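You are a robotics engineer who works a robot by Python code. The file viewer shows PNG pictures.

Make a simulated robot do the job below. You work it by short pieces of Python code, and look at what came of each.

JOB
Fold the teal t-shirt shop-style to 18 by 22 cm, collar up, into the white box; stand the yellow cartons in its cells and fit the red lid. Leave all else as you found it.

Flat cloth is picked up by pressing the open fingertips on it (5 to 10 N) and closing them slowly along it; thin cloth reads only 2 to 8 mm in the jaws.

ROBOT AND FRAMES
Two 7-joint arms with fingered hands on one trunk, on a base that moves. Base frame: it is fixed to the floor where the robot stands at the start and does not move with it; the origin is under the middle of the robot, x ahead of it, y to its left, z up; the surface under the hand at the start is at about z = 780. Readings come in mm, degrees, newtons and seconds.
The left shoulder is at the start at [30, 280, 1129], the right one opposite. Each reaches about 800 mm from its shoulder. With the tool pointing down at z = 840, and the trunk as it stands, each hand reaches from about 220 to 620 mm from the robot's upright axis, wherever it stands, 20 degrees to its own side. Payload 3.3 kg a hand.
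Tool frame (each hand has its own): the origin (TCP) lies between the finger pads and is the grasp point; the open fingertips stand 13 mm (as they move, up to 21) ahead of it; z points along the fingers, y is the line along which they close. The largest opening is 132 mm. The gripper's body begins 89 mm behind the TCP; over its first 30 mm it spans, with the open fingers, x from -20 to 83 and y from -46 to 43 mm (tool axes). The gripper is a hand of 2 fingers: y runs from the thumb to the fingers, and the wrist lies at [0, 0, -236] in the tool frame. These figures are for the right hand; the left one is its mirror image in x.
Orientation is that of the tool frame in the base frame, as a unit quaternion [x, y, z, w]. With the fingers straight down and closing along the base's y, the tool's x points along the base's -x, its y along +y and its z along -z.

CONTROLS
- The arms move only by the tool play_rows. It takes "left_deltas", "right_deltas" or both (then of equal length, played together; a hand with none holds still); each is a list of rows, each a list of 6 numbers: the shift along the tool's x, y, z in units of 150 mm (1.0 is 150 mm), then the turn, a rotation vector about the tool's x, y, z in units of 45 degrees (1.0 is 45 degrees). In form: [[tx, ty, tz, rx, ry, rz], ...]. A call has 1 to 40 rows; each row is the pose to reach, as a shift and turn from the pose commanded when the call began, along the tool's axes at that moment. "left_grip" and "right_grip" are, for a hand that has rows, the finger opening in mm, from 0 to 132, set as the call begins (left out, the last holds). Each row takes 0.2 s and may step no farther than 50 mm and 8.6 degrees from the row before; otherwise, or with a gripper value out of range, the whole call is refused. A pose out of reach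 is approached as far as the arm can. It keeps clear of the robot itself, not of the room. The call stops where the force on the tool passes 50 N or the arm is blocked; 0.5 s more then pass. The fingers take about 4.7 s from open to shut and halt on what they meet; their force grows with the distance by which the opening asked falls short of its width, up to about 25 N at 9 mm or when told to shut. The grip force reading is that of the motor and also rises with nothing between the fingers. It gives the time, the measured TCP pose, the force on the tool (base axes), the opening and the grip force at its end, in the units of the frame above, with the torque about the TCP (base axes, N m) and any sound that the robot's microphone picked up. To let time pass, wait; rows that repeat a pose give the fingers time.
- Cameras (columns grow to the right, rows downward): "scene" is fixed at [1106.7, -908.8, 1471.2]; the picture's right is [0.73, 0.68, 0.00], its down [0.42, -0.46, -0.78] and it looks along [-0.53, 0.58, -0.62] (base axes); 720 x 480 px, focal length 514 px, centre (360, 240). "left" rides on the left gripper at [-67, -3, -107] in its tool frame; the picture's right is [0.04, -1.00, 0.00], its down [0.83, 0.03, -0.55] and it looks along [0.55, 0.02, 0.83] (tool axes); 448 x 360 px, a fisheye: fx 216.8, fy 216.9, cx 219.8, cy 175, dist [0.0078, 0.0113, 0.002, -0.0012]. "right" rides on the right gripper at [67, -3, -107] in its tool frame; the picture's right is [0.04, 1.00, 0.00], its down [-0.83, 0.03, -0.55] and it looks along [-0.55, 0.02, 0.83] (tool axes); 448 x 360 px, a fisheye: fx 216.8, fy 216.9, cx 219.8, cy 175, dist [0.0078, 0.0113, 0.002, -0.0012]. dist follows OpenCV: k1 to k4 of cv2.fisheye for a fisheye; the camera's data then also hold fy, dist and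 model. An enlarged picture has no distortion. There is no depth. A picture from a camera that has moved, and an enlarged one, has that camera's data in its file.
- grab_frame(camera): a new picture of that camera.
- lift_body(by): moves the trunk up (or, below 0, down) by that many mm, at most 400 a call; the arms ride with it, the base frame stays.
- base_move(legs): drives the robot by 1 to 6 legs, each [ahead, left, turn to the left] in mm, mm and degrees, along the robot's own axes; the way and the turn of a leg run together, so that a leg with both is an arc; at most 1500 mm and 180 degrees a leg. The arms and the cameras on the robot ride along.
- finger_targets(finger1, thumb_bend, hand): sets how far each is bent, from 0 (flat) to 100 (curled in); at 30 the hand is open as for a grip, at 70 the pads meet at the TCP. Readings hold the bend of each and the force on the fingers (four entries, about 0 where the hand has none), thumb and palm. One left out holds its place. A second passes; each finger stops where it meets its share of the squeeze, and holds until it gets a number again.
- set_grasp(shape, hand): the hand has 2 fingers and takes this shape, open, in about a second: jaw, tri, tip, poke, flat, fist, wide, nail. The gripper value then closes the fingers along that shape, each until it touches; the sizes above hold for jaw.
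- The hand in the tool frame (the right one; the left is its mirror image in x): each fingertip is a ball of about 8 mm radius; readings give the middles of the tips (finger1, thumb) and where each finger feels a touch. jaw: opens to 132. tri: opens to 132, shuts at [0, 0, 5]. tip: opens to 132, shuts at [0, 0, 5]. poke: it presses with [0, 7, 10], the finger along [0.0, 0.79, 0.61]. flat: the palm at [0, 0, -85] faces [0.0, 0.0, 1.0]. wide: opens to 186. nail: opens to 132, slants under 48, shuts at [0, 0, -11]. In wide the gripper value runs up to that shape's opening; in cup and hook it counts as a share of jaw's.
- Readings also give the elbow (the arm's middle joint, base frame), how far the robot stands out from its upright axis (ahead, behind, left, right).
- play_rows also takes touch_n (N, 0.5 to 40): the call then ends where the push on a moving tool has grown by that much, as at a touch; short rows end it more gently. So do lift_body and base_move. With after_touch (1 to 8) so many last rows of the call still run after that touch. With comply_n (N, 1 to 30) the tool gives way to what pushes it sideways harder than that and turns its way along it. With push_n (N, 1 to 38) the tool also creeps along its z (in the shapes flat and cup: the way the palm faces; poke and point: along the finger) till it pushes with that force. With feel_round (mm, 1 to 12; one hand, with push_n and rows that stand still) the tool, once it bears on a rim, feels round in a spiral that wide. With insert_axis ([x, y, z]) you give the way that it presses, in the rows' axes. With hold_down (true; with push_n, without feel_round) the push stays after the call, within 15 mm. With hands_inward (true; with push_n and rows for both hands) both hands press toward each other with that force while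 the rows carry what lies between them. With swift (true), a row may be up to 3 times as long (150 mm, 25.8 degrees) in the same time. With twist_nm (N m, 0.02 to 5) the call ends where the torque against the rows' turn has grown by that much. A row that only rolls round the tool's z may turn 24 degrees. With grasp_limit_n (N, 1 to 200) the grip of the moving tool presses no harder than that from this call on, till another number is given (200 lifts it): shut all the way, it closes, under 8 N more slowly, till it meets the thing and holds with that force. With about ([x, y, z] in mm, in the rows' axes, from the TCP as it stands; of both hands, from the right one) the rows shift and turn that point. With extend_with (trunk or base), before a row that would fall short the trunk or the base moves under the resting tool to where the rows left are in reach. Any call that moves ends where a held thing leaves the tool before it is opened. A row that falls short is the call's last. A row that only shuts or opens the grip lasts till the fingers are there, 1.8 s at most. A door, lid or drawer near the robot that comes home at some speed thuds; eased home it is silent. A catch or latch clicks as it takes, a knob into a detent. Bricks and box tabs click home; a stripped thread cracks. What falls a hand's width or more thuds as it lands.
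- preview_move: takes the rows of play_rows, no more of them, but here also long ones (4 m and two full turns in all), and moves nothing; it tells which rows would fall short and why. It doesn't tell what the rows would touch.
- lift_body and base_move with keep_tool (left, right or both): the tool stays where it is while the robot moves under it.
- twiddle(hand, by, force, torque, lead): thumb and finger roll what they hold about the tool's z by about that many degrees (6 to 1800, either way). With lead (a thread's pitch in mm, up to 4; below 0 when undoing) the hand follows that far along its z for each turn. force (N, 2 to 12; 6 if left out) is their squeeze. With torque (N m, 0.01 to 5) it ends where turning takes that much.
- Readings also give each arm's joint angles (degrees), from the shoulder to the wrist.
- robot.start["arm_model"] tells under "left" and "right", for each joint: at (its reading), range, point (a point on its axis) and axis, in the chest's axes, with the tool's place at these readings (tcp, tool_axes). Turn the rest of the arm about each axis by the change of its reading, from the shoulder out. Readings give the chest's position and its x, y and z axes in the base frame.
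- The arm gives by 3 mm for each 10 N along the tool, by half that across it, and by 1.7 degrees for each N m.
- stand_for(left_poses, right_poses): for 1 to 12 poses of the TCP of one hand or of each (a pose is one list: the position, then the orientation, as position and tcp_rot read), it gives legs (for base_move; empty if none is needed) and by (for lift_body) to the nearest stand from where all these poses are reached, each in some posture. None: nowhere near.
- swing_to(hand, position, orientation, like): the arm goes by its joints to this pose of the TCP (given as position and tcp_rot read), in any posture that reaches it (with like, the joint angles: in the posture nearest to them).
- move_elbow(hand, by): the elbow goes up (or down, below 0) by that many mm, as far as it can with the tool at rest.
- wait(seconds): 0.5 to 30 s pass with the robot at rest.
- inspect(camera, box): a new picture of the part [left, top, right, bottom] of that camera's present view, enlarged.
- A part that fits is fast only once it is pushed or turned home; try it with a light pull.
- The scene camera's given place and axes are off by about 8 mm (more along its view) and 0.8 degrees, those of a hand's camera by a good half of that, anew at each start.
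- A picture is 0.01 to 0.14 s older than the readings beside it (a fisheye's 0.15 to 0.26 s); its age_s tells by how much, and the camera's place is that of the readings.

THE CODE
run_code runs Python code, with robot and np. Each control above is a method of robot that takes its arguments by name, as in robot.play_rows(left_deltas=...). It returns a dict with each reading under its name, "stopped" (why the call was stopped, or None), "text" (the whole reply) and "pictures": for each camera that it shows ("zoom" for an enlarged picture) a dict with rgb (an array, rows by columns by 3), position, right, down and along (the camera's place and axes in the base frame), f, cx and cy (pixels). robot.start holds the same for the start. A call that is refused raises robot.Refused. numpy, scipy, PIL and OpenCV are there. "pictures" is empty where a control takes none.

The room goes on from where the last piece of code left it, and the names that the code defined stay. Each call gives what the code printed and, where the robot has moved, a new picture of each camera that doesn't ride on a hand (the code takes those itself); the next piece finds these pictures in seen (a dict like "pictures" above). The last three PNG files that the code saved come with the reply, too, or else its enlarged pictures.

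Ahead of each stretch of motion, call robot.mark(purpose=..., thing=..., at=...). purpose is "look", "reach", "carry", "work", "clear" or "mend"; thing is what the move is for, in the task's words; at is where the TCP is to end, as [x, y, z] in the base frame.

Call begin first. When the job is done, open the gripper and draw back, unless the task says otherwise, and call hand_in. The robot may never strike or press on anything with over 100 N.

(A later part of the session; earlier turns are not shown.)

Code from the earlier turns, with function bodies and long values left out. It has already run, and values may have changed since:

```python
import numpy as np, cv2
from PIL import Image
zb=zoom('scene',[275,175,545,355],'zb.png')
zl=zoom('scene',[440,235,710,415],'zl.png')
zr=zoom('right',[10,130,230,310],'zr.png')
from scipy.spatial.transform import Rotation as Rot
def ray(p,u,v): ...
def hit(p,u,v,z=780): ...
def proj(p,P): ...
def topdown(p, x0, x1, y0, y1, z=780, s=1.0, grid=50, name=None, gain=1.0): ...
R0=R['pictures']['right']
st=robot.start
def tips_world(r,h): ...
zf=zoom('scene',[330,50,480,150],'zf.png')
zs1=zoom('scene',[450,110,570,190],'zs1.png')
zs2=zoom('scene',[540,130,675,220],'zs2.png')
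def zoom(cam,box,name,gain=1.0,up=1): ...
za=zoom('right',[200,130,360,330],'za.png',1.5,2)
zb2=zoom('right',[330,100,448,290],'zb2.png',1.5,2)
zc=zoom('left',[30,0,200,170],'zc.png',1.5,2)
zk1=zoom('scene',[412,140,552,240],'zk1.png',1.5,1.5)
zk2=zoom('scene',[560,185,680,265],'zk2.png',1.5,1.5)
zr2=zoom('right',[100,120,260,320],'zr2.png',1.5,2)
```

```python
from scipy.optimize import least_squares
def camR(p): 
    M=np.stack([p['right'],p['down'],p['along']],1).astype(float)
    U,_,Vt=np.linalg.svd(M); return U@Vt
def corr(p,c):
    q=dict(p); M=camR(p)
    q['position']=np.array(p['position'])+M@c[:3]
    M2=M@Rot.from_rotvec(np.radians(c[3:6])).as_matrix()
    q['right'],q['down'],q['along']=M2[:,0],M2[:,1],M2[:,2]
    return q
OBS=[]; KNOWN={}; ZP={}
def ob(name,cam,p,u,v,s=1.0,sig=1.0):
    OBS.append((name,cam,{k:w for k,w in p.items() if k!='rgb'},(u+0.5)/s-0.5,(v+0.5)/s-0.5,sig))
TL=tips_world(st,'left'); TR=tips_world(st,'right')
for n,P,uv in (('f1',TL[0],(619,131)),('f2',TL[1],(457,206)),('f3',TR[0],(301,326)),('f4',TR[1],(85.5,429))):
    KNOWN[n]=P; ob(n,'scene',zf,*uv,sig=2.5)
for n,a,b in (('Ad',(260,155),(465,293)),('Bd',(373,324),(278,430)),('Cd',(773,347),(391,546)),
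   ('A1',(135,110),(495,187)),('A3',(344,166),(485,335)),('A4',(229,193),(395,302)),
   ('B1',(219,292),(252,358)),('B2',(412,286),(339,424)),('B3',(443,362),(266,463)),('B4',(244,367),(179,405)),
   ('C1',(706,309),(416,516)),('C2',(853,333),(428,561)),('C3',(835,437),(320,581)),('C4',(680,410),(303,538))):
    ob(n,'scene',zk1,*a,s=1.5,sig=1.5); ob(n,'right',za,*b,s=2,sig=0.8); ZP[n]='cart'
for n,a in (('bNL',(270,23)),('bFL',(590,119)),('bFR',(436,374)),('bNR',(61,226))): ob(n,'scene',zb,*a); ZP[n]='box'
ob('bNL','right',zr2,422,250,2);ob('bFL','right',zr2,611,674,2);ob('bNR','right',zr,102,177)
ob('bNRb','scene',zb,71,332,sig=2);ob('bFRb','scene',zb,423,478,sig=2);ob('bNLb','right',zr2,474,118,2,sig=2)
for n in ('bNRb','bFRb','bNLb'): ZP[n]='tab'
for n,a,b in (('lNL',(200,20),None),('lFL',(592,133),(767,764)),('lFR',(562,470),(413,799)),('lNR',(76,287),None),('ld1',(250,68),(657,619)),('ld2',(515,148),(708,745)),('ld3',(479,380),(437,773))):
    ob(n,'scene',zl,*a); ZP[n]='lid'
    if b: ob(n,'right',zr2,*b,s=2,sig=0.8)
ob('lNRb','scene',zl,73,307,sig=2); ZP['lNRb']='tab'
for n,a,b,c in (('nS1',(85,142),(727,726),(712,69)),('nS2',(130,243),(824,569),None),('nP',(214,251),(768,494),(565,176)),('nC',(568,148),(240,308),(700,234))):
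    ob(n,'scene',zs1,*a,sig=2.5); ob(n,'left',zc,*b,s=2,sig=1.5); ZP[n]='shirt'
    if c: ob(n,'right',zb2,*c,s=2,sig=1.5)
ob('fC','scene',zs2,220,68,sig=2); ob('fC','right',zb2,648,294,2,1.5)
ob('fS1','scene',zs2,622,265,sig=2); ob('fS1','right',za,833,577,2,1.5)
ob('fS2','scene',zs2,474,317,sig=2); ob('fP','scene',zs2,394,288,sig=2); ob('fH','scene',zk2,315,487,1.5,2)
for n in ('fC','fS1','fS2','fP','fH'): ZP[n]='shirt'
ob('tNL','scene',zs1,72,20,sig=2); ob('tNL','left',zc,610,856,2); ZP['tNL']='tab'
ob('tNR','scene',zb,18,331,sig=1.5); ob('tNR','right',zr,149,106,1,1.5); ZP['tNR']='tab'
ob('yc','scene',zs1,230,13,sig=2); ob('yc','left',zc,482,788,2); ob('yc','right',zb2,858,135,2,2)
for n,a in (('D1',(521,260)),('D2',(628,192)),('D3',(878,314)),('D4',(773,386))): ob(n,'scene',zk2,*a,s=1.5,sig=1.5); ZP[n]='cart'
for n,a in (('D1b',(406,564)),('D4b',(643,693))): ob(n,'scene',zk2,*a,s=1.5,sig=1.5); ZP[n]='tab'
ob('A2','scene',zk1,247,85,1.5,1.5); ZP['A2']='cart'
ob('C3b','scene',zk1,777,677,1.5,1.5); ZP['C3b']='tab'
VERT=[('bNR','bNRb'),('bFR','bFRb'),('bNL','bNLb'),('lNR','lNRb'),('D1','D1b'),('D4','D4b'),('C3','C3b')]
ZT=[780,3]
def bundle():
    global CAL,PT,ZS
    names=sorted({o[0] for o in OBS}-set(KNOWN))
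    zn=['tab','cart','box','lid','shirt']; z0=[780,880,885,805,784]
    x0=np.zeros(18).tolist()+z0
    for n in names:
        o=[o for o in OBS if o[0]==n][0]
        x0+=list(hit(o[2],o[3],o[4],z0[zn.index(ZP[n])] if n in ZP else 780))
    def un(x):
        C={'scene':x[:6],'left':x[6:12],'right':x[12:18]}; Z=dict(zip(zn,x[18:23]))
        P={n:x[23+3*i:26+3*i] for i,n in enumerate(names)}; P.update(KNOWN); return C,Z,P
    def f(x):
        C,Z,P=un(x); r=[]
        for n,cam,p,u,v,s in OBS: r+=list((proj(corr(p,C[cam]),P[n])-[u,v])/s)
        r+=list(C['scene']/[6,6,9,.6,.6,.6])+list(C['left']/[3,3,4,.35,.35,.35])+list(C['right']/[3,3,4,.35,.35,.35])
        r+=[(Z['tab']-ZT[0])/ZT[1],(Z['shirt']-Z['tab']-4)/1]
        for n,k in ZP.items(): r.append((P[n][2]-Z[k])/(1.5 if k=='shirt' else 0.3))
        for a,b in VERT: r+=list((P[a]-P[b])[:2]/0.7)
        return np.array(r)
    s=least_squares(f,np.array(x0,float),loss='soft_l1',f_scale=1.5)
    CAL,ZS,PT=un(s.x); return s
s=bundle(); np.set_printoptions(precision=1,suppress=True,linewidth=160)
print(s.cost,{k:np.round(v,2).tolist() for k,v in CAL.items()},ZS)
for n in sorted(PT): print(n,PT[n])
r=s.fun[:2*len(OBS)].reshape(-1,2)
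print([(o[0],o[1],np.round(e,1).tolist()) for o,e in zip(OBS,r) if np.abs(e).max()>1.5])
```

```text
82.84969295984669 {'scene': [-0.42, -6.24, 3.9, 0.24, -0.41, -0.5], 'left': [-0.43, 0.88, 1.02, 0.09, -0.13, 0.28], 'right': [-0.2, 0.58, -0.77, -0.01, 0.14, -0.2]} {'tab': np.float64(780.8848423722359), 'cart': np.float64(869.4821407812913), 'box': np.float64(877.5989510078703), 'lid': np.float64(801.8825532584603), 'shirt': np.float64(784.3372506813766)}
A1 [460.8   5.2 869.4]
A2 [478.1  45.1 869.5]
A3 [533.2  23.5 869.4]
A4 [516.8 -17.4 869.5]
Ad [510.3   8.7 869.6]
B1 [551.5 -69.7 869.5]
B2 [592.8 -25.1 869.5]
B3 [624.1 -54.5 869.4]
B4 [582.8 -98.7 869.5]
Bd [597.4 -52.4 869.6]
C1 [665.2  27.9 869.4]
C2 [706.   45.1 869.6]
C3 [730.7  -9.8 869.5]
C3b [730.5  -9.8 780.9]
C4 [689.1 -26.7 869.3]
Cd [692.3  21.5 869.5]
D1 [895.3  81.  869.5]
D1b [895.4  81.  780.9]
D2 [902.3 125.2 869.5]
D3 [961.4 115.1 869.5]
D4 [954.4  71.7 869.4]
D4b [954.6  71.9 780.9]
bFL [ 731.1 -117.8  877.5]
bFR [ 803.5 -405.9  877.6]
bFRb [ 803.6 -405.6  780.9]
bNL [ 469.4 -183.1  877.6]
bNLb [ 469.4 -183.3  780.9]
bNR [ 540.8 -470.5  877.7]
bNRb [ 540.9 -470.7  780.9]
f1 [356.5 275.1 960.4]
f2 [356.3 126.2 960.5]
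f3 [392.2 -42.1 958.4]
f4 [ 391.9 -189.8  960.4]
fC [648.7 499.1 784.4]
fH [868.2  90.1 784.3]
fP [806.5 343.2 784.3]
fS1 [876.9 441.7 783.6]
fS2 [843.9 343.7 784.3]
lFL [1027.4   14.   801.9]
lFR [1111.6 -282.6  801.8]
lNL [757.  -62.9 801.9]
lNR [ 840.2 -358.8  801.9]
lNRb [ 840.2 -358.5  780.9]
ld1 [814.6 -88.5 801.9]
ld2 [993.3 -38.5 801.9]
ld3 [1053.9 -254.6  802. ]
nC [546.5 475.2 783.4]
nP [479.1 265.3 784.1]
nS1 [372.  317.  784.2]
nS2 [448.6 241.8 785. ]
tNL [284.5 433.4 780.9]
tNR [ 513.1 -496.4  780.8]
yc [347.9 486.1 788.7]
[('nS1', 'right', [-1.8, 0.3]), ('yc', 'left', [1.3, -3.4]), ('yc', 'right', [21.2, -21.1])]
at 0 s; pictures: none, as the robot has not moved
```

```python
OBS[:]=[o for o in OBS if not(o[0]=='yc' and o[1]=='right')]
s=bundle(); print(s.cost,{k:np.round(v,2).tolist() for k,v in CAL.items()},ZS)
def cc(p,cam): return corr(p,CAL[cam])
d=PT['tNL']-PT['tNR']; TH=np.degrees(np.arctan2(-d[0],d[1])); print('table angle',TH)
def fr(th):
    a=np.radians(th); return np.array([[np.cos(a),-np.sin(a),0],[np.sin(a),np.cos(a),0],[0,0,1]])
F=fr(TH)
for n in sorted(PT): print(n,PT[n],PT[n]@F)
def topf(p,u0,u1,v0,v1,z=784,s=1.0,grid=50,name=None,gain=1.0,Fm=None):
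    Fm=F if Fm is None else Fm
    q=dict(p)
    for k in ('position','right','down','along'): q[k]=np.array(p[k])@Fm
    return topdown(q,u0,u1,v0,v1,z,s,grid,name,gain)
zsh=zoom('scene',[420,100,675,270],None)
topf(cc(zsh,'scene'),380,1020,-200,420,s=1.6,name='t0.png',gain=1.5)
```

```text
16.395316968052875 {'scene': [0.83, -5.05, 3.11, 0.29, -0.48, -0.45], 'left': [0.39, 1.67, -0.77, -0.12, -0.15, 0.19], 'right': [0.74, 0.08, 0.18, -0.1, 0.0, -0.12]} {'tab': np.float64(780.5735170599611), 'cart': np.float64(869.1871842411973), 'box': np.float64(877.2022598212787), 'lid': np.float64(801.9253608788113), 'shirt': np.float64(784.144192957494)}
table angle 13.877922736206097
A1 [460.9   5.  869.1] [ 448.6 -105.6  869.1]
A2 [477.9  45.2 869.2] [474.8 -70.8 869.2]
A3 [533.4  23.3 869.1] [ 523.4 -105.3  869.1]
A4 [516.9 -17.5 869.2] [ 497.6 -140.9  869.2]
Ad [510.4   8.6 869.3] [ 497.5 -114.1  869.3]
B1 [551.5 -69.7 869.2] [ 518.7 -200.   869.2]
B2 [592.9 -25.3 869.2] [ 569.6 -166.8  869.2]
B3 [624.2 -54.6 869.1] [ 592.9 -202.8  869.1]
B4 [582.8 -98.7 869.2] [ 542.1 -235.6  869.2]
Bd [597.5 -52.5 869.3] [ 567.5 -194.3  869.3]
C1 [665.5  27.6 869.1] [ 652.6 -132.8  869.1]
C2 [706.3  44.7 869.3] [ 696.4 -126.1  869.3]
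C3 [731.  -10.2 869.2] [ 707.2 -185.2  869.2]
C3b [730.8 -10.2 780.6] [ 707.  -185.2  780.6]
C4 [689.4 -27.  869. ] [ 662.8 -191.6  869. ]
Cd [692.6  21.1 869.2] [ 677.4 -145.6  869.2]
D1 [895.7  80.2 869.2] [ 888.8 -137.   869.2]
D1b [895.8  80.2 780.6] [ 888.8 -137.   780.6]
D2 [902.7 124.3 869.2] [906.2 -95.8 869.2]
D3 [961.9 114.1 869.2] [ 961.1 -119.9  869.2]
D4 [954.8  70.8 869.1] [ 943.9 -160.2  869.1]
D4b [955.   71.  780.6] [ 944.1 -160.1  780.6]
bFL [ 731.5 -118.   877.1] [ 681.8 -290.   877.1]
bFR [ 804.  -406.2  877.2] [ 683.1 -587.2  877.2]
bFRb [ 804.  -406.   780.6] [ 683.2 -587.   780.6]
bNL [ 469.3 -182.7  877.2] [ 411.8 -289.9  877.2]
bNLb [ 469.4 -182.9  780.6] [ 411.8 -290.2  780.6]
bNR [ 540.7 -470.7  877.3] [ 412.  -586.6  877.3]
bNRb [ 540.8 -470.8  780.5] [ 412.1 -586.8  780.5]
f1 [356.5 275.1 960.4] [412.1 181.6 960.4]
f2 [356.3 126.2 960.5] [376.2  37.1 960.5]
f3 [392.2 -42.1 958.4] [ 370.6 -135.   958.4]
f4 [ 391.9 -189.8  960.4] [ 334.9 -278.3  960.4]
fC [649.2 497.4 784.5] [749.5 327.1 784.5]
fH [868.5  89.2 784.1] [ 864.6 -121.7  784.1]
fP [806.7 342.2 784.1] [865.2 138.7 784.1]
fS1 [877.3 439.8 783.6] [957.1 216.5 783.6]
fS2 [844.1 342.6 784.1] [901.6 130.1 784.1]
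lFL [1027.8   12.7  801.9] [1000.8 -234.2  801.9]
lFR [1112.1 -283.8  801.9] [1011.5 -542.3  801.9]
lNL [757.5 -63.8 801.9] [ 720.  -243.6  801.9]
lNR [ 840.8 -359.5  801.9] [ 730.  -550.6  801.9]
lNRb [ 840.8 -359.2  780.6] [ 730.1 -550.4  780.6]
ld1 [815.  -89.2 801.9] [ 769.8 -282.1  801.9]
ld2 [993.7 -39.7 801.9] [ 955.2 -276.9  801.9]
ld3 [1054.4 -255.7  802. ] [ 962.3 -501.2  802. ]
nC [546.6 476.  783. ] [644.8 330.9 783. ]
nP [479.  265.1 783.8] [528.6 142.5 783.8]
nS1 [372.  316.6 784.1] [437.1 218.1 784.1]
nS2 [448.2 241.8 784.7] [493.1 127.2 784.7]
tNL [282.8 435.  780.6] [378.9 354.4 780.6]
tNR [ 513.  -496.6  780.5] [ 378.9 -605.1  780.5]
yc [339.5 499.8 781.7] [449.5 403.7 781.7]
at 0 s; pictures: t0.png
```

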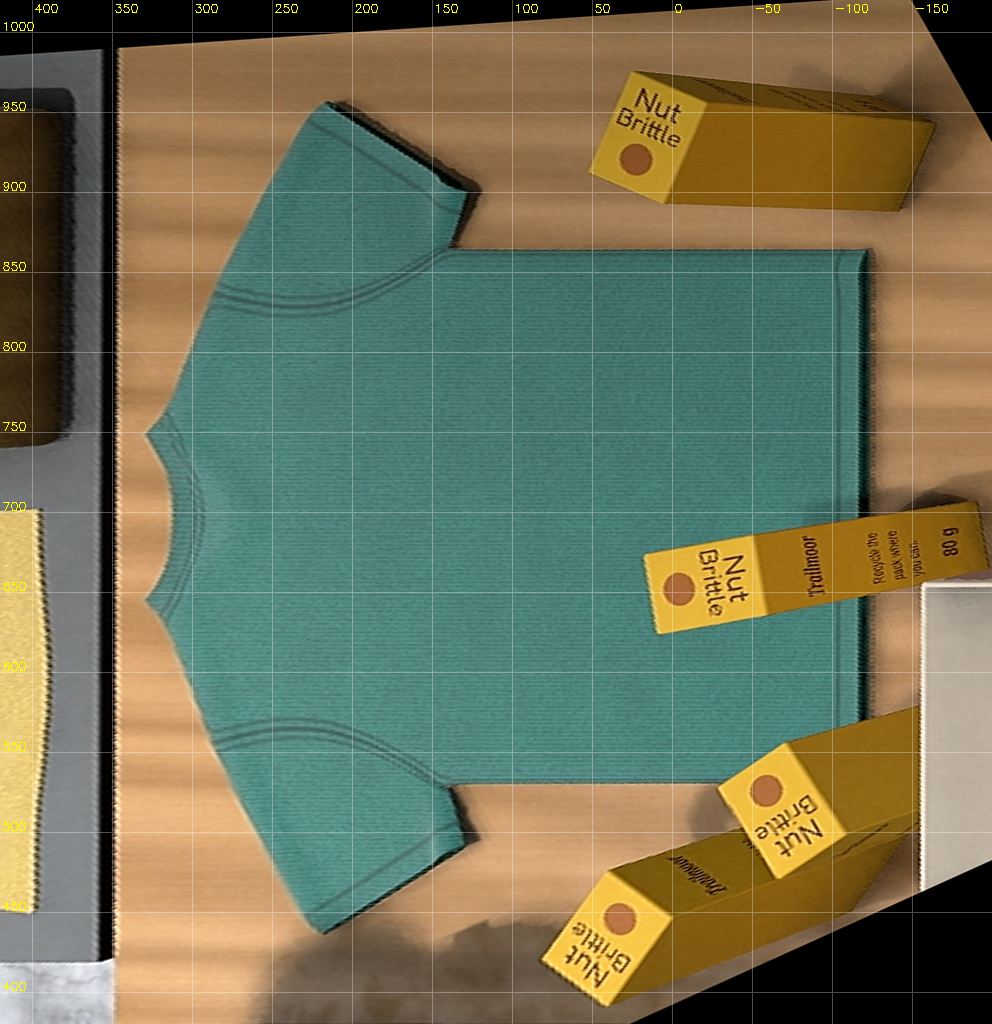

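```python
zro=zoom('scene',[100,0,460,340],'zro.png',1.6,1.5)
zlo=zoom('left',[190,70,400,330],'zlo.png',1.6,2)
def W(u,v,z): return F@np.array([u,v,z],float)
def ori(yaw,tilt=0,tdir=0):
    # table frame; yaw 0: tool y along +v, x along -u ; tilt: fingers lean toward direction tdir (deg from +u)
    R0=np.array([[-1,0,0],[0,1,0],[0,0,-1.]])
    Rz=Rot.from_euler('z',yaw,degrees=True).as_matrix()
    a=np.radians(tdir); ax=np.array([np.sin(a),-np.cos(a),0])
    return F@Rot.from_rotvec(ax*np.radians(tilt)).as_matrix()@Rz@R0
def pose(u,v,z,Rm): return list(W(u,v,z))+list(Rot.from_matrix(Rm).as_quat())
for t in (0,20,35):
    r=robot.stand_for(left_poses=[pose(930,200,795,ori(0,t))],right_poses=[pose(855,-60,795,ori(0,t))])
    print(t,r['text'])
```

```text
0 legs: None
by: None
20 legs: [[300.0, 75.0, 0.0], [0.0, 0.0, 15.0]]
by: -100.0
35 legs: [[300.0, 75.0, 0.0], [0.0, 0.0, 15.0]]
by: -100.0
at 0 s; pictures: scene, zro.png, zlo.png
```

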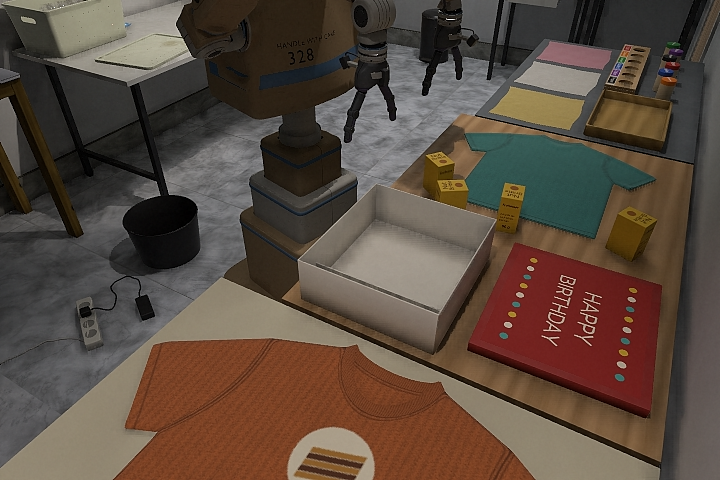

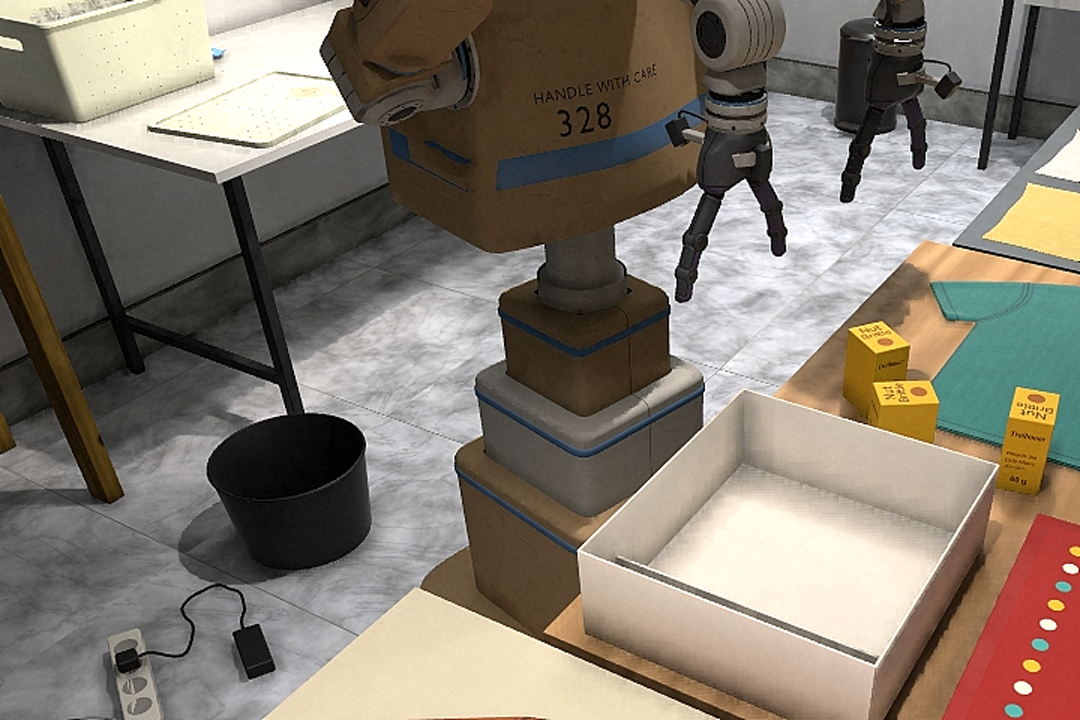

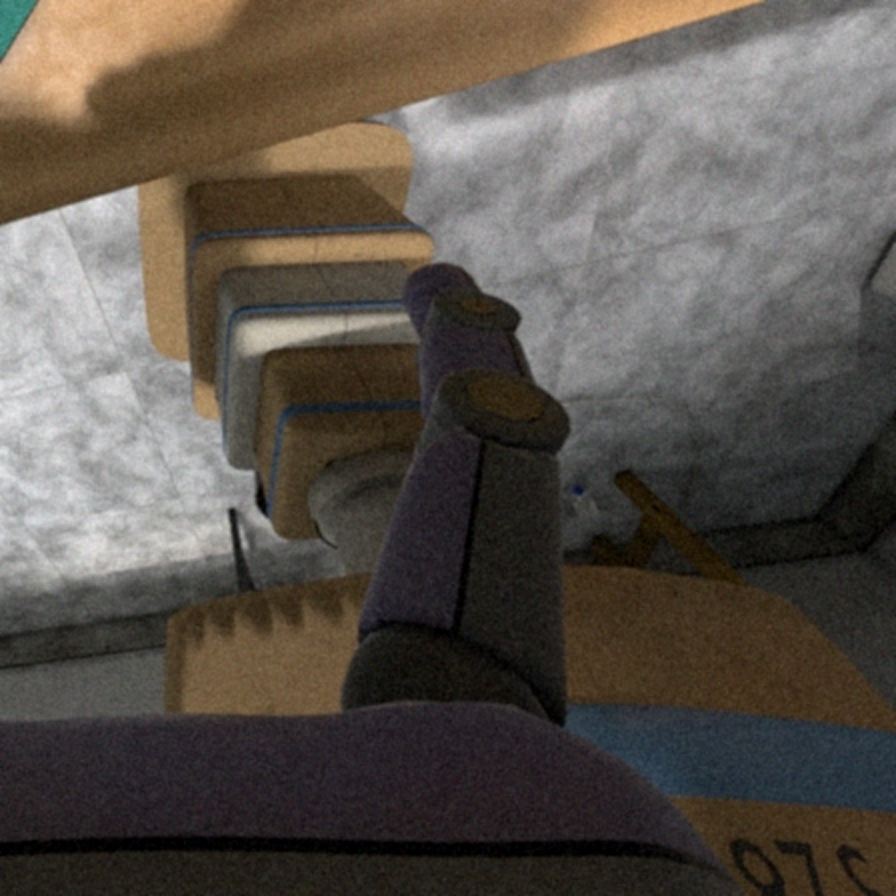

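```python
def hity(p,u,v,y):
    d=ray(p,u,v); o=np.array(p['position']); return o+d*(y-o[1])/d[1]
def tri(*obs):
    A=np.zeros((3,3)); b=np.zeros(3)
    for p,u,v in obs:
        d=ray(p,u,v); M=np.eye(3)-np.outer(d,d); A+=M; b+=M@np.array(p['position'])
    X=np.linalg.solve(A,b)
    return X,[np.linalg.norm(np.cross(ray(p,u,v),X-p['position'])) for p,u,v in obs]
q=cc(zro,'scene'); ql=cc(zlo,'left')
for uv in ((628,332),(625,312),(650,420),(648,405),(632,393)): print(hity(q,uv[0]/1.5,uv[1]/1.5,-4))
for uv in ((315,233),(343,305),(378,405),(318,180),(340,345)): print('L',hity(ql,uv[0]/2,uv[1]/2,-4))
print(tri((q,497/1.5,252/1.5),(ql,790/2,598/2)))
print(tri((q,695/1.5,188/1.5),(ql,172/2,612/2)))
AM=st['arm_model']
def fk(h,qd):
    m=AM[h]; Rm=np.eye(3); t=np.zeros(3); pts=[]
    for i in range(7):
        a=np.array(m['axis'][i]); a=a/np.linalg.norm(a); p=np.array(m['point'][i])
        pts.append(Rm@p+t)
        Ri=Rot.from_rotvec(a*np.radians(qd[i]-m['at'][i])).as_matrix()
        t=Rm@(p-Ri@p)+t; Rm=Rm@Ri
    return Rm@np.array(m['tcp'])+t, Rm@np.array(m['tool_axes']).T, pts
for h in ('left','right'):
    best=0
    for e in range(2,144,4):
        qd=list(AM[h]['at']); qd[3]=e
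        p,Rm,pts=fk(h,qd); w=p-236*Rm[:,2]
        if e in (2,10,22,34,50,94): print(h,e,np.linalg.norm(w-pts[1]),w,pts[5])
```

```text
[ 95.4  -4.  729.5]
[ 91.4  -4.  759.1]
[133.4  -4.  600.2]
[130.4  -4.  624.6]
[ 97.4  -4.  630.6]
L [162.3  -4.  458.9]
L [128.9  -4.  595.4]
L [ 90.   -4.  723.6]
L [228.9  -4.  439.7]
L [ 81.4  -4.  609.5]
(array([  87. , -199. ,  912.6]), [np.float64(0.5768685216956799), np.float64(0.5768685216955419)])
(array([ 20.4, 205. , 868.4]), [np.float64(11.882004610663916), np.float64(11.882004610664119)])
left 2 517.4825299509996 [385.6 515.8 274.8] [385.3 515.8 275. ]
left 10 519.5641860966118 [403.4 490.3 274.9] [403.1 490.4 275.1]
left 22 518.1057991553108 [424.5 449.1 270. ] [424.2 449.2 270.2]
left 34 511.17100795446385 [438.2 405.9 259.1] [438.  406.  259.3]
left 50 493.5610639285138 [443.9 348.6 236.1] [443.7 348.7 236.4]
left 94 399.6529137465952 [386.4 225.2 139.5] [386.3 225.3 139.9]
right 2 517.6184964505936 [ 444.2 -368.4  277.2] [ 443.9 -368.5  277.4]
right 10 519.6939534510317 [ 455.3 -340.   271.2] [ 455.  -340.1  271.4]
right 22 518.225098791983 [ 465.6 -296.8  257.1] [ 465.4 -296.9  257.3]
right 34 511.27855068940073 [ 467.9 -254.6  237.4] [ 467.7 -254.7  237.7]
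right 50 493.6511732052726 [ 458.5 -203.1  204.2] [ 458.3 -203.1  204.5]
right 94 399.687884304372 [ 368.4 -117.3   92.9] [ 368.3 -117.2   93.2]
at 0 s; pictures: none, as the robot has not moved
```

```python
cur=st
def getpose(r,h): return np.array(r[h+'_position'],float),Rot.from_quat(r[h+'_tcp_rot']).as_matrix()
def row(p0,R0,p,Rm):
    return list(R0.T@(np.array(p)-p0)/150)+list(Rot.from_matrix(R0.T@Rm).as_rotvec(degrees=True)/45)
p0,R0m=getpose(st,'left')
for t in (0,20,35):
    rows=[row(p0,R0m,[x,230,795],F.T@ori(0,t)) for x in range(500,780,20)]
    r=robot.preview_move(left_deltas=rows); print(t,r['text']); 
print(r.keys())
```

```text
0 left hand would fall short: row 4, 5, 6, 7, 8, 9, 10, 11, 12, 13, 14 (row 4: joint 3 at its end (1 is at the shoulder); short by 12.0 mm and 0.0 degrees; no clear posture reaches the last pose from here; it does with the base 200.0 mm ahead and 0.0 to the left and the trunk moved by -150.0; with extend_with the robot looks for a place from which the rows are in reach)
left fingertips at the last pose, as now bent (base frame): [[759.0, 303.0, 792.0], [759.0, 154.0, 792.0]]
20 left hand would fall short: row 9, 10, 11, 12, 13, 14 (row 9: joint 3 at its end (1 is at the shoulder); short by 16.0 mm and 0.0 degrees; no clear posture reaches the last pose from here; it does with the base 200.0 mm ahead and 0.0 to the left; with extend_with the robot looks for a place from which the rows are in reach)
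left fingertips at the last pose, as now bent (base frame): [[761.0, 303.0, 792.0], [761.0, 154.0, 792.0]]
35 left hand would fall short: row 12, 13, 14 (row 12: joint 3 at its end (1 is at the shoulder); short by 19.0 mm and 0.0 degrees; no clear posture reaches the last pose from here; it does with the base 100.0 mm ahead and 0.0 to the left; with extend_with the robot looks for a place from which the rows are in reach)
left fingertips at the last pose, as now bent (base frame): [[762.0, 303.0, 793.0], [762.0, 154.0, 793.0]]
dict_keys(['stopped', 'text', 'left hand would fall short', 'left fingertips at the last pose, as now bent (base frame)', 'pictures'])
at 0 s; pictures: scene
```

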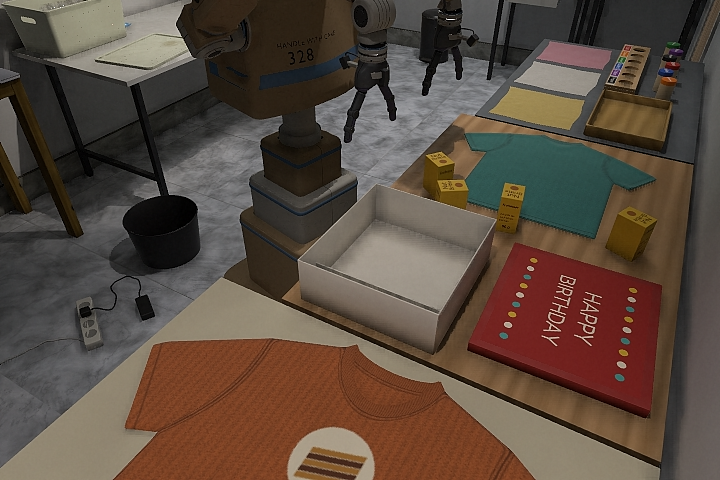

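```python
zh=zoom('scene',[325,0,490,150],None)
q=cc(zh,'scene'); im=np.clip(zh['rgb']*2.2,0,255).astype(np.uint8); im=cv2.resize(im,None,fx=2,fy=2,interpolation=cv2.INTER_CUBIC)
for h,sg in (('left',-1),('right',1)):
    p,Rm=getpose(st,h)
    for t in ([67*sg,-3,-107],[0,0,-89],[-50*sg,0,-107],[0,0,-236],[0,0,-138]):
        uv=proj(q,p+Rm@np.array(t))*2; cv2.circle(im,(int(uv[0]),int(uv[1])),4,(255,0,0),-1)
Image.fromarray(im).save('zh.png')
```

```text
at 0 s; pictures: zh.png
```

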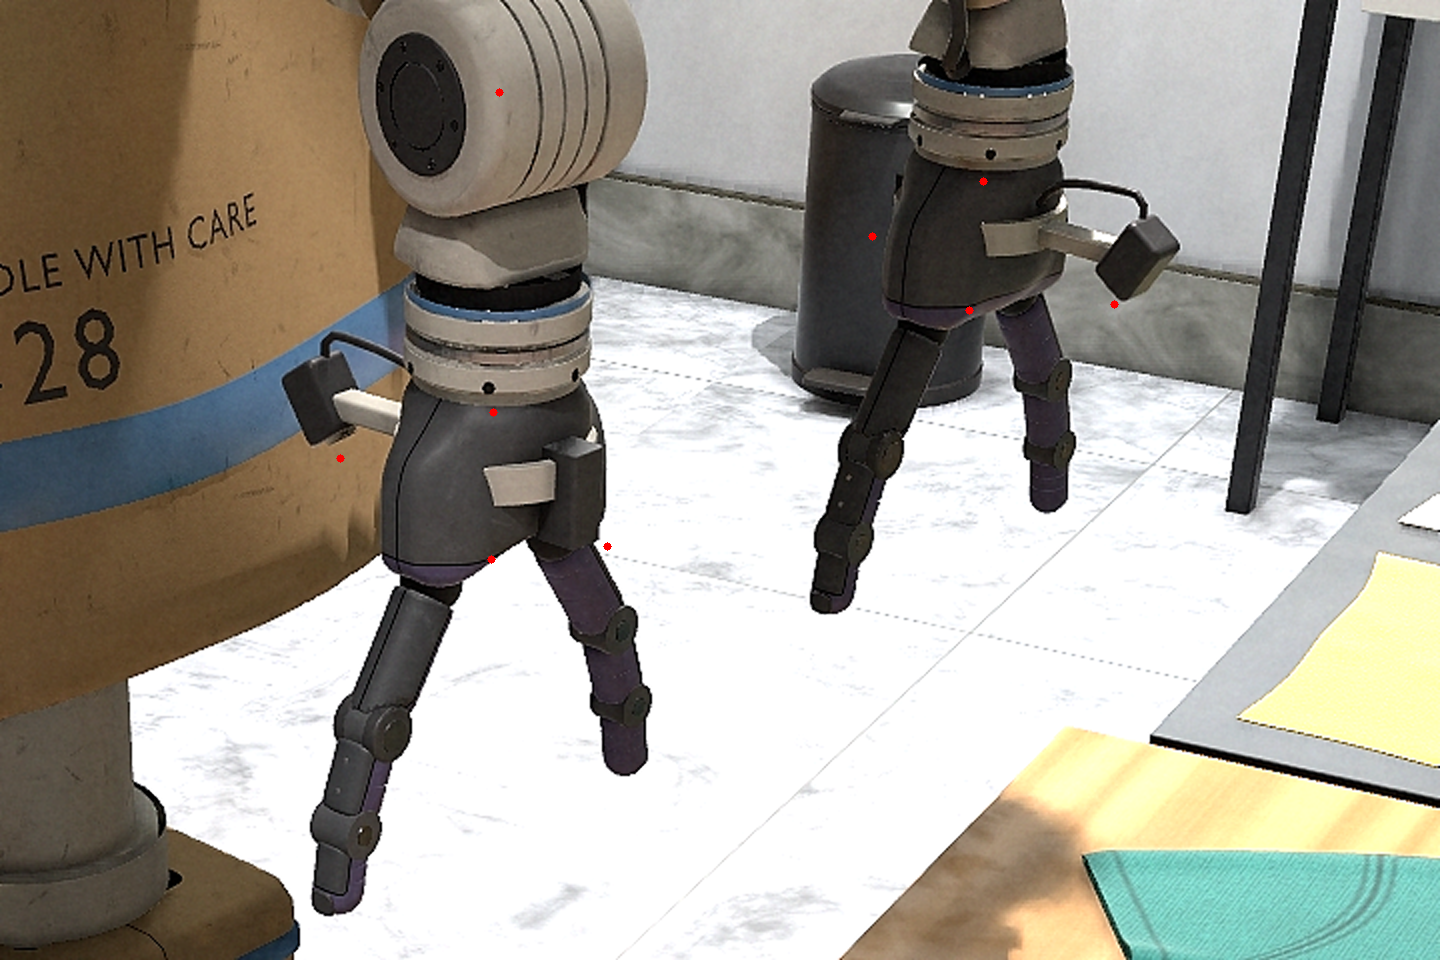

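```python
q=cc(R0,'right')
for uv in ((262,143),(313,183),(643,127),(875,145)): print('leg',hit(q,uv[0]/2,uv[1]/2,0)@F)
zbase=zoom('right',[150,0,350,110],'zbase.png',2.0,2)
for z in (150,200,250,300):
    print(z,[hit(q,uv[0]/2,uv[1]/2,z) for uv in ((375,15),(400,55),(510,68),(610,70),(635,20))],[hit(ql,uv[0]/2,uv[1]/2,z) for uv in ((140,200),(152,345),(350,122),(410,170))])
zl2=zoom('right',[0,40,200,200],'zl2.png',2.0,2)
zl3=zoom('right',[280,20,448,150],'zl3.png',2.0,2)
```

```text
leg [ 287.6 -649.     0. ]
leg [ 426.7 -548.7    0. ]
leg [425.2 296.5   0. ]
leg [ 472.2 1219.9    0. ]
150 [array([ 158.6, -254.3,  150. ]), array([ 243.6, -202.5,  150. ]), array([258.1,  16.2, 150. ]), array([230.1, 225.5, 150. ]), array([108.8, 269.5, 150. ])] [array([116.6, 249.3, 150. ]), array([-236.2,  244. ,  150. ]), array([ 242.8, -139.7,  150. ]), array([ 151.7, -269.4,  150. ])]
200 [array([ 167.7, -247. ,  200. ]), array([ 248. , -197.9,  200. ]), array([261.7,   8.9, 200. ]), array([235.3, 206.8, 200. ]), array([120.6, 248.5, 200. ])] [array([133.1, 246.5, 200. ]), array([-200.5,  241.5,  200. ]), array([ 252.5, -121.4,  200. ]), array([ 166.4, -244.1,  200. ])]
250 [array([ 176.8, -239.6,  250. ]), array([ 252.5, -193.3,  250. ]), array([265.4,   1.6, 250. ]), array([240.5, 188.2, 250. ]), array([132.4, 227.4, 250. ])] [array([149.7, 243.8, 250. ]), array([-164.9,  239.1,  250. ]), array([ 262.2, -103.1,  250. ]), array([ 181. , -218.7,  250. ])]
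300 [array([ 185.8, -232.2,  300. ]), array([ 257. , -188.8,  300. ]), array([269.1,  -5.7, 300. ]), array([245.7, 169.5, 300. ]), array([144.1, 206.4, 300. ])] [array([166.3, 241.1, 300. ]), array([-129.2,  236.6,  300. ]), array([272. , -84.7, 300. ]), array([ 195.7, -193.4,  300. ])]
at 0 s; pictures: zbase.png, zl2.png, zl3.png
```

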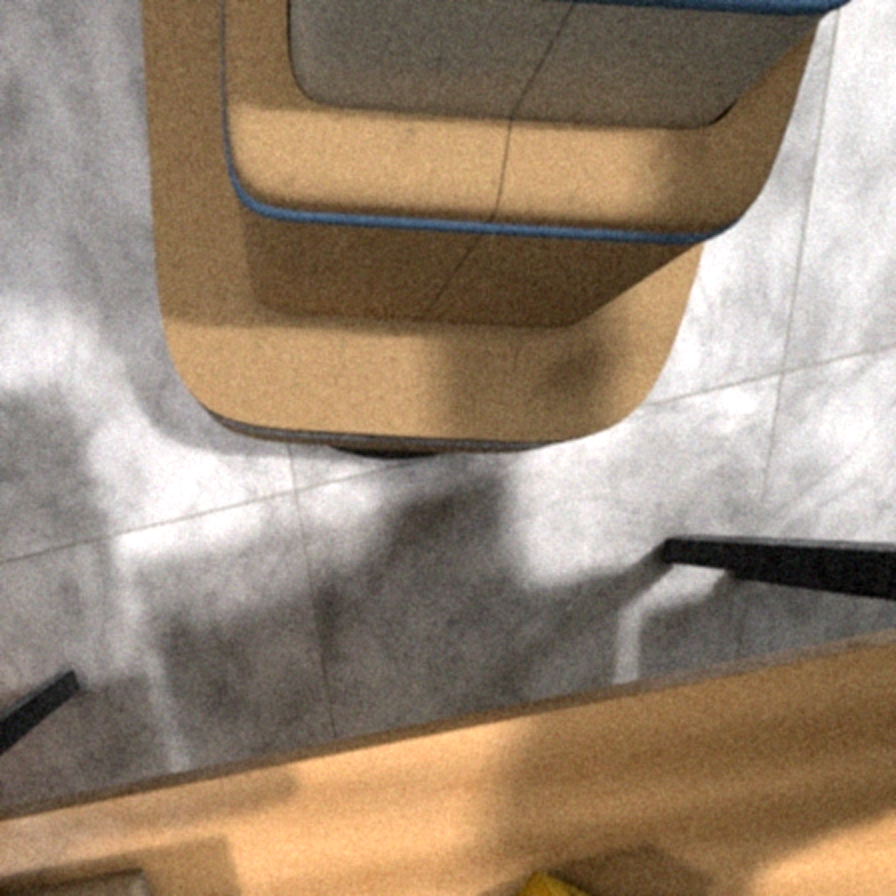

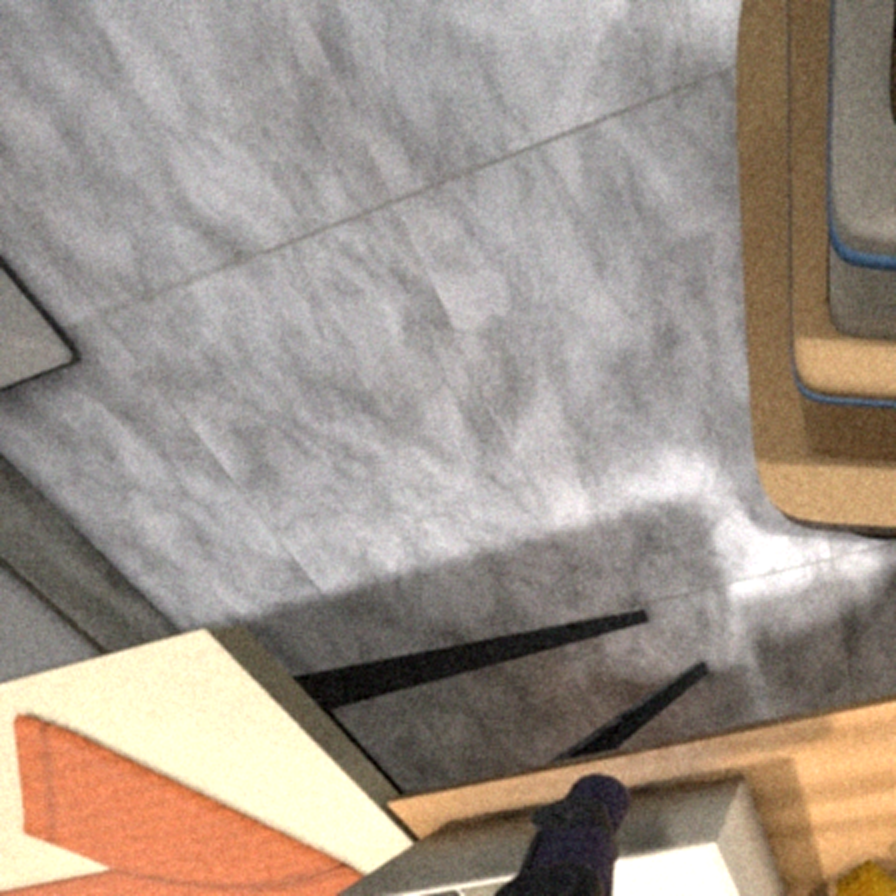

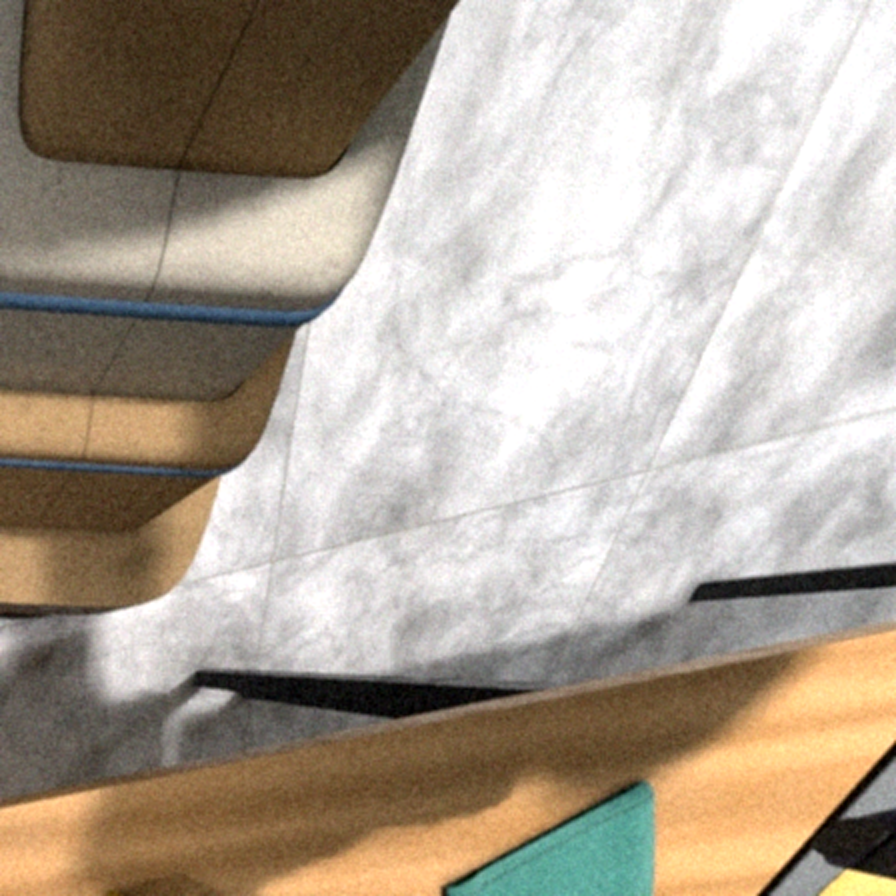

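```python
def emul(u,v,z,Rm,stand,r=None):
    r=cur if r is None else r
    x,y,hd=r['robot x, y, heading']
    Fs=fr(TH+stand[2]); Fc=fr(hd)
    rel=Fs.T@(W(u,v,z)-W(stand[0],stand[1],0))
    return Fc@rel+[x,y,0], Fc@Fs.T@Rm
def prev(Ls=None,Rs=None,stand=None):
    kw={}
    for h,Ps in (('left',Ls),('right',Rs)):
        if Ps:
            p0,R0_=getpose(cur,h)
            kw[h+'_deltas']=[row(p0,R0_,*(emul(*P,stand) if stand else (W(*P[:3]),P[3]))) for P in Ps]
    r=robot.preview_move(**kw)
    print('\n'.join(l for l in r['text'].split('\n') if 'fingertips' not in l)); return r
S1=(260,5,0)
for t in (25,30,35):
    print('far',t)
    prev([(880,200,860,ori(-32,t,-32)),(926,192,792,ori(-32,t,-32)),(790,192,910,ori(0,15)),(650,192,800,ori(32,10,32))],
     [(800,-80,900,ori(0,t-5)),(853,-80,792,ori(0,t-5)),(790,-80,850,ori(0,15)),(723,-80,800,ori(0,0))],S1)
for t in (0,10,20):
    print('near',t)
    prev([(480,200,860,ori(32,-t,32)),(468,192,792,ori(32,-t,32)),(607,192,910,ori(0,0)),(744,192,800,ori(-32,0,32))],
     [(541,-80,900,ori(0,0)),(541,-80,792,ori(0,-5)),(607,-80,850,ori(0,0)),(671,-80,800,ori(0,10,-90))],S1)
```

```text
far 25
left hand would fall short: row 2 (row 2: joint 3 at its end (1 is at the shoulder); short by 15.0 mm and 0.0 degrees; another posture of the arm reaches the last pose; with extend_with the robot looks for a place from which the rows are in reach)
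far 30
every row is in reach
far 35
every row is in reach
near 0
left hand would fall short: row 1, 2 (row 1: joint 4 at its end (1 is at the shoulder); short by 28.0 mm and 5.0 degrees; another posture of the arm reaches the last pose; with extend_with the robot looks for a place from which the rows are in reach)
near 10
every row is in reach
near 20
every row is in reach
at 0 s; pictures: scene
```

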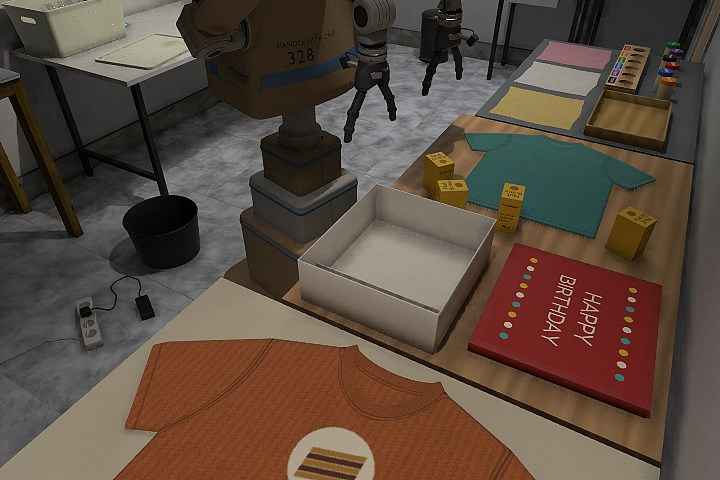

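```python
from scipy.spatial.transform import Slerp
from scipy.interpolate import PchipInterpolator, CubicSpline
def T(p): return np.array(p,float)@F
def show(r=None):
    r=cur if r is None else r
    print('t',r['time_s'],'stopped',r['stopped'])
    for h in ('left','right'):
        p,Rm=getpose(r,h); Rt=F.T@Rm
        print(h,'uvz',T(p),'z',np.round(Rt[:,2],2).tolist(),'y',np.round(Rt[:,1],2).tolist(),'F',T(r[h+'_contact_force']),'w',r[h+'_gripper_width'],'gf',r[h+'_finger_force'],'tips',r[h+'_fingertips'],'ff',r[h+'_finger forces'],'q',r[h+'_joint angles'])
    x,y,hd=r['robot x, y, heading']; print('base',T([x,y,0])[:2],round(hd-TH,2),'chest',T(r['chest position']))
    for k in r:
        if not(k.startswith('left_') or k.startswith('right_') or k in ('text','pictures','stopped','time_s','robot x, y, heading','chest position','chest axes','stands out','trunk travel left (down, up)')): print('  ',k,r[k])
robot.mark(purpose='reach',thing='teal t-shirt',at=list(W(614,210,965)))
cur=robot.base_move(legs=[[256,41,TH]]); show(); print(cur['text'][:300]); print(cur['pictures'].keys())
```

```text
t 2.5 stopped None
left uvz [610.6 213.2 965.3] z [-0.0, -0.0, -1.0] y [-0.0, 1.0, -0.0] F [0.2 0.  0. ] w 131.8 gf 0.2 tips [[0.1, 73.5, 4.6], [0.3, -75.4, 4.5]] ff [0.0, 0.0, 0.1, 0.0, 0.0, 0.0] q [134.4, 25.4, -113.4, 113.6, -71.1, 32.3, -94.1]
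right uvz [ 646.7 -105.   965.2] z [-0.0, -0.0, -1.0] y [-0.0, 1.0, -0.0] F [-0.1  0.1 -0.1] w 131.8 gf 0.1 tips [[-0.2, 74.4, 6.2], [0.1, -73.3, 4.4]] ff [0.0, 0.1, 0.1, 0.0, 0.1, 0.0] q [130.0, 7.9, -112.1, 94.0, -71.1, 35.6, 84.8]
base [255.3  11.5] 0.12 chest [ 269.7   10.8 1128.7]
time_s: 2.5
left_position: [541.6, 353.4, 965.3]
left_tcp_rot: [-0.122, 0.993, -0.001, -0.001]
left_contact_force: [0.2, 0.1, 0.0]
left_ft_torque: [-0.01, 0.03, 0.0]
left_gripper_width: 131.8
left_finger_force: 0.2
left_shape: jaw
left_bend: [30.0, 30.0]
left_finger forces: [0.0, 0.0, 0.1, 0.0, 0.0,
dict_keys([])
at 3 s; pictures: scene
```

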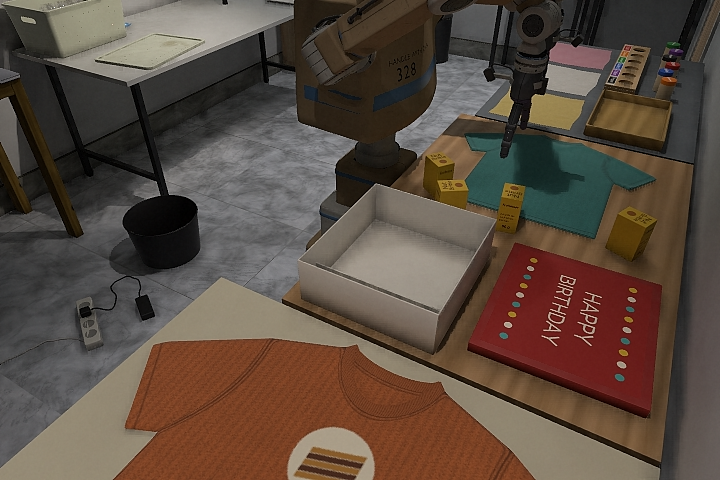

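```python
def grab(cam,name=None,gain=1.3,up=2):
    p=robot.grab_frame(camera=cam)['pictures'][cam]
    if name:
        im=np.clip(p['rgb'].astype(float)*gain,0,255).astype(np.uint8)
        Image.fromarray(cv2.resize(im,None,fx=up,fy=up,interpolation=cv2.INTER_CUBIC)).save(name)
    return p
R1=grab('right','r1.png'); L1=grab('left','l1.png')
zc1=zoom('right',[0,90,150,240],'zc1.png',1.6,2)
```

```text
at 3 s; pictures: r1.png, l1.png, zc1.png
```

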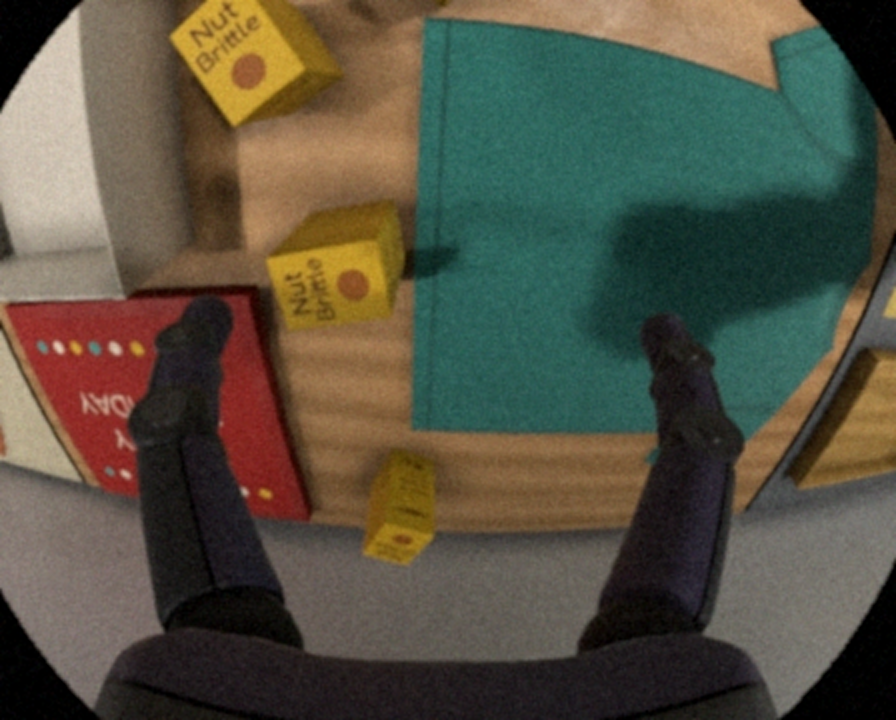

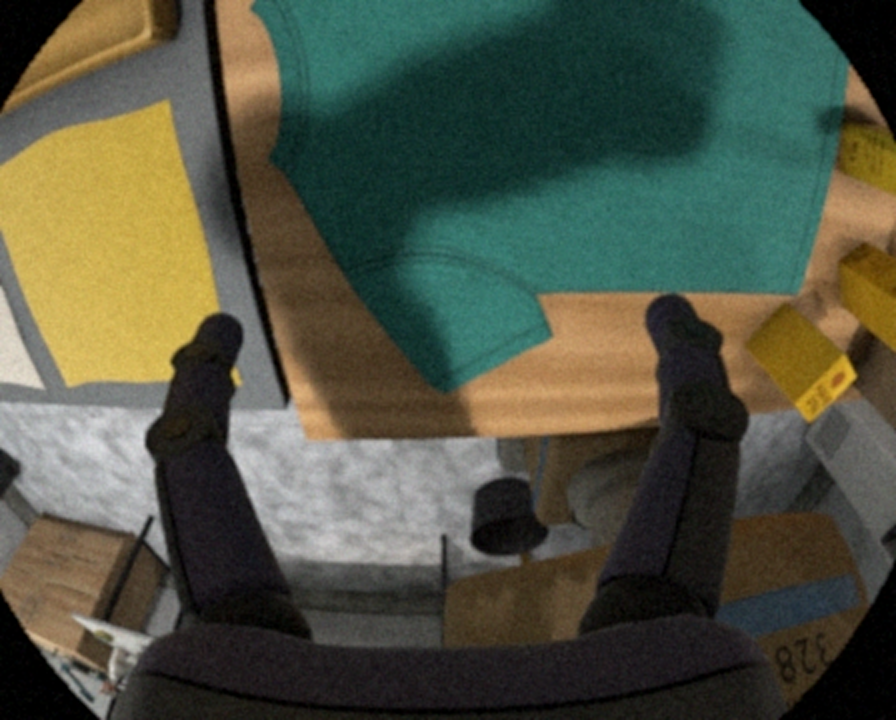

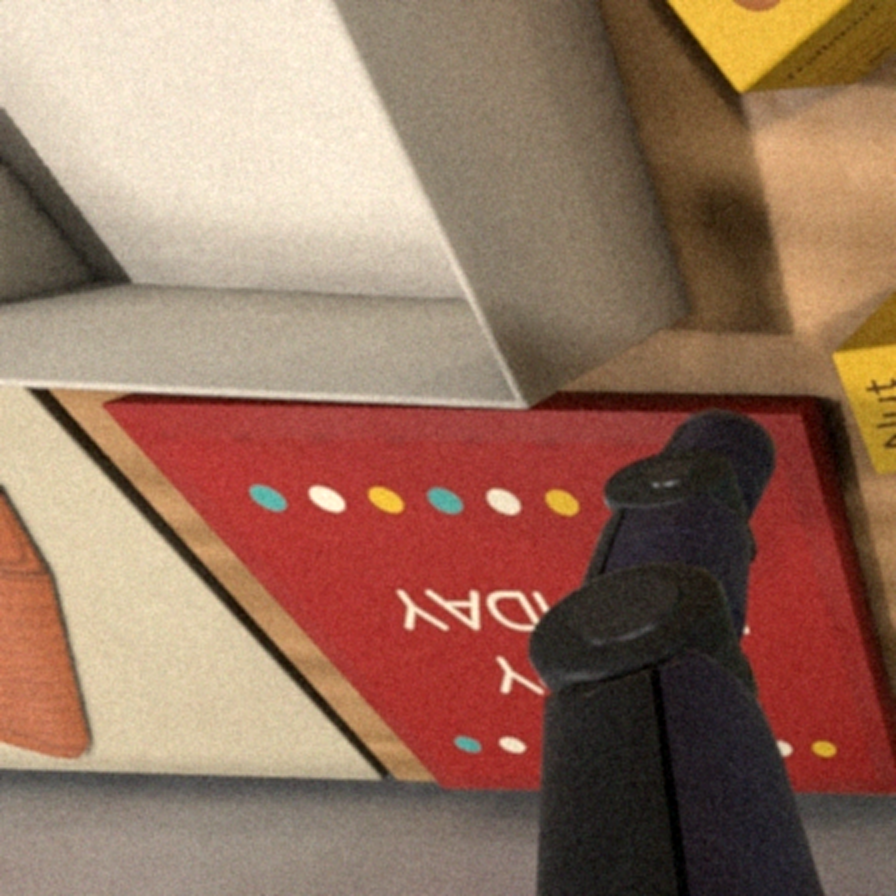

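```python
zq=zoom('right',[70,0,250,180],'zq.png',1.4,2)
print(np.round(proj(cc(zq,'right'),np.array([PT[n] for n in ('Bd','Cd','B2','B3','C2','C3','C4')]))*2))
print(np.round(proj(cc(zc1,'right'),np.array([PT[n] for n in ('bFL','lNR','ld2','ld3','B3')]))*2))
for n,uv in (('nH',(428,17)),('fH',(412,430)),('nP',(780,92))): print(n,T(hit(cc(R1,'right'),uv[0]/2,uv[1]/2,784)))
for n,uv in (('nH',(798,294)),('nS1',(446,393)),('nS2',(552,335)),('nP',(538,294)),('nC',(271,160)),('tNL',(308,440))): print(n,T(hit(cc(L1,'left'),uv[0]/2,uv[1]/2,784 if n!='tNL' else 780.6)))
```

```text
[[397. 338.]
 [632. 776.]
 [516. 356.]
 [388. 463.]
 [693. 829.]
 [523. 849.]
 [482. 726.]]
[[533. 407.]
 [104. 407.]
 [827. 749.]
 [472. 744.]
 [750.  96.]]
nH [ 529.8 -117.4  784. ]
fH [ 860.6 -120.1  784. ]
nP [529.8 142.2 784. ]
nH [ 531.6 -121.1  784. ]
nS1 [437.5 215.  784. ]
nS2 [493.1 127.8 784. ]
nP [530.2 142.2 784. ]
nC [642.9 327.  784. ]
tNL [377.9 354.3 780.6]
at 3 s; pictures: zq.png
```

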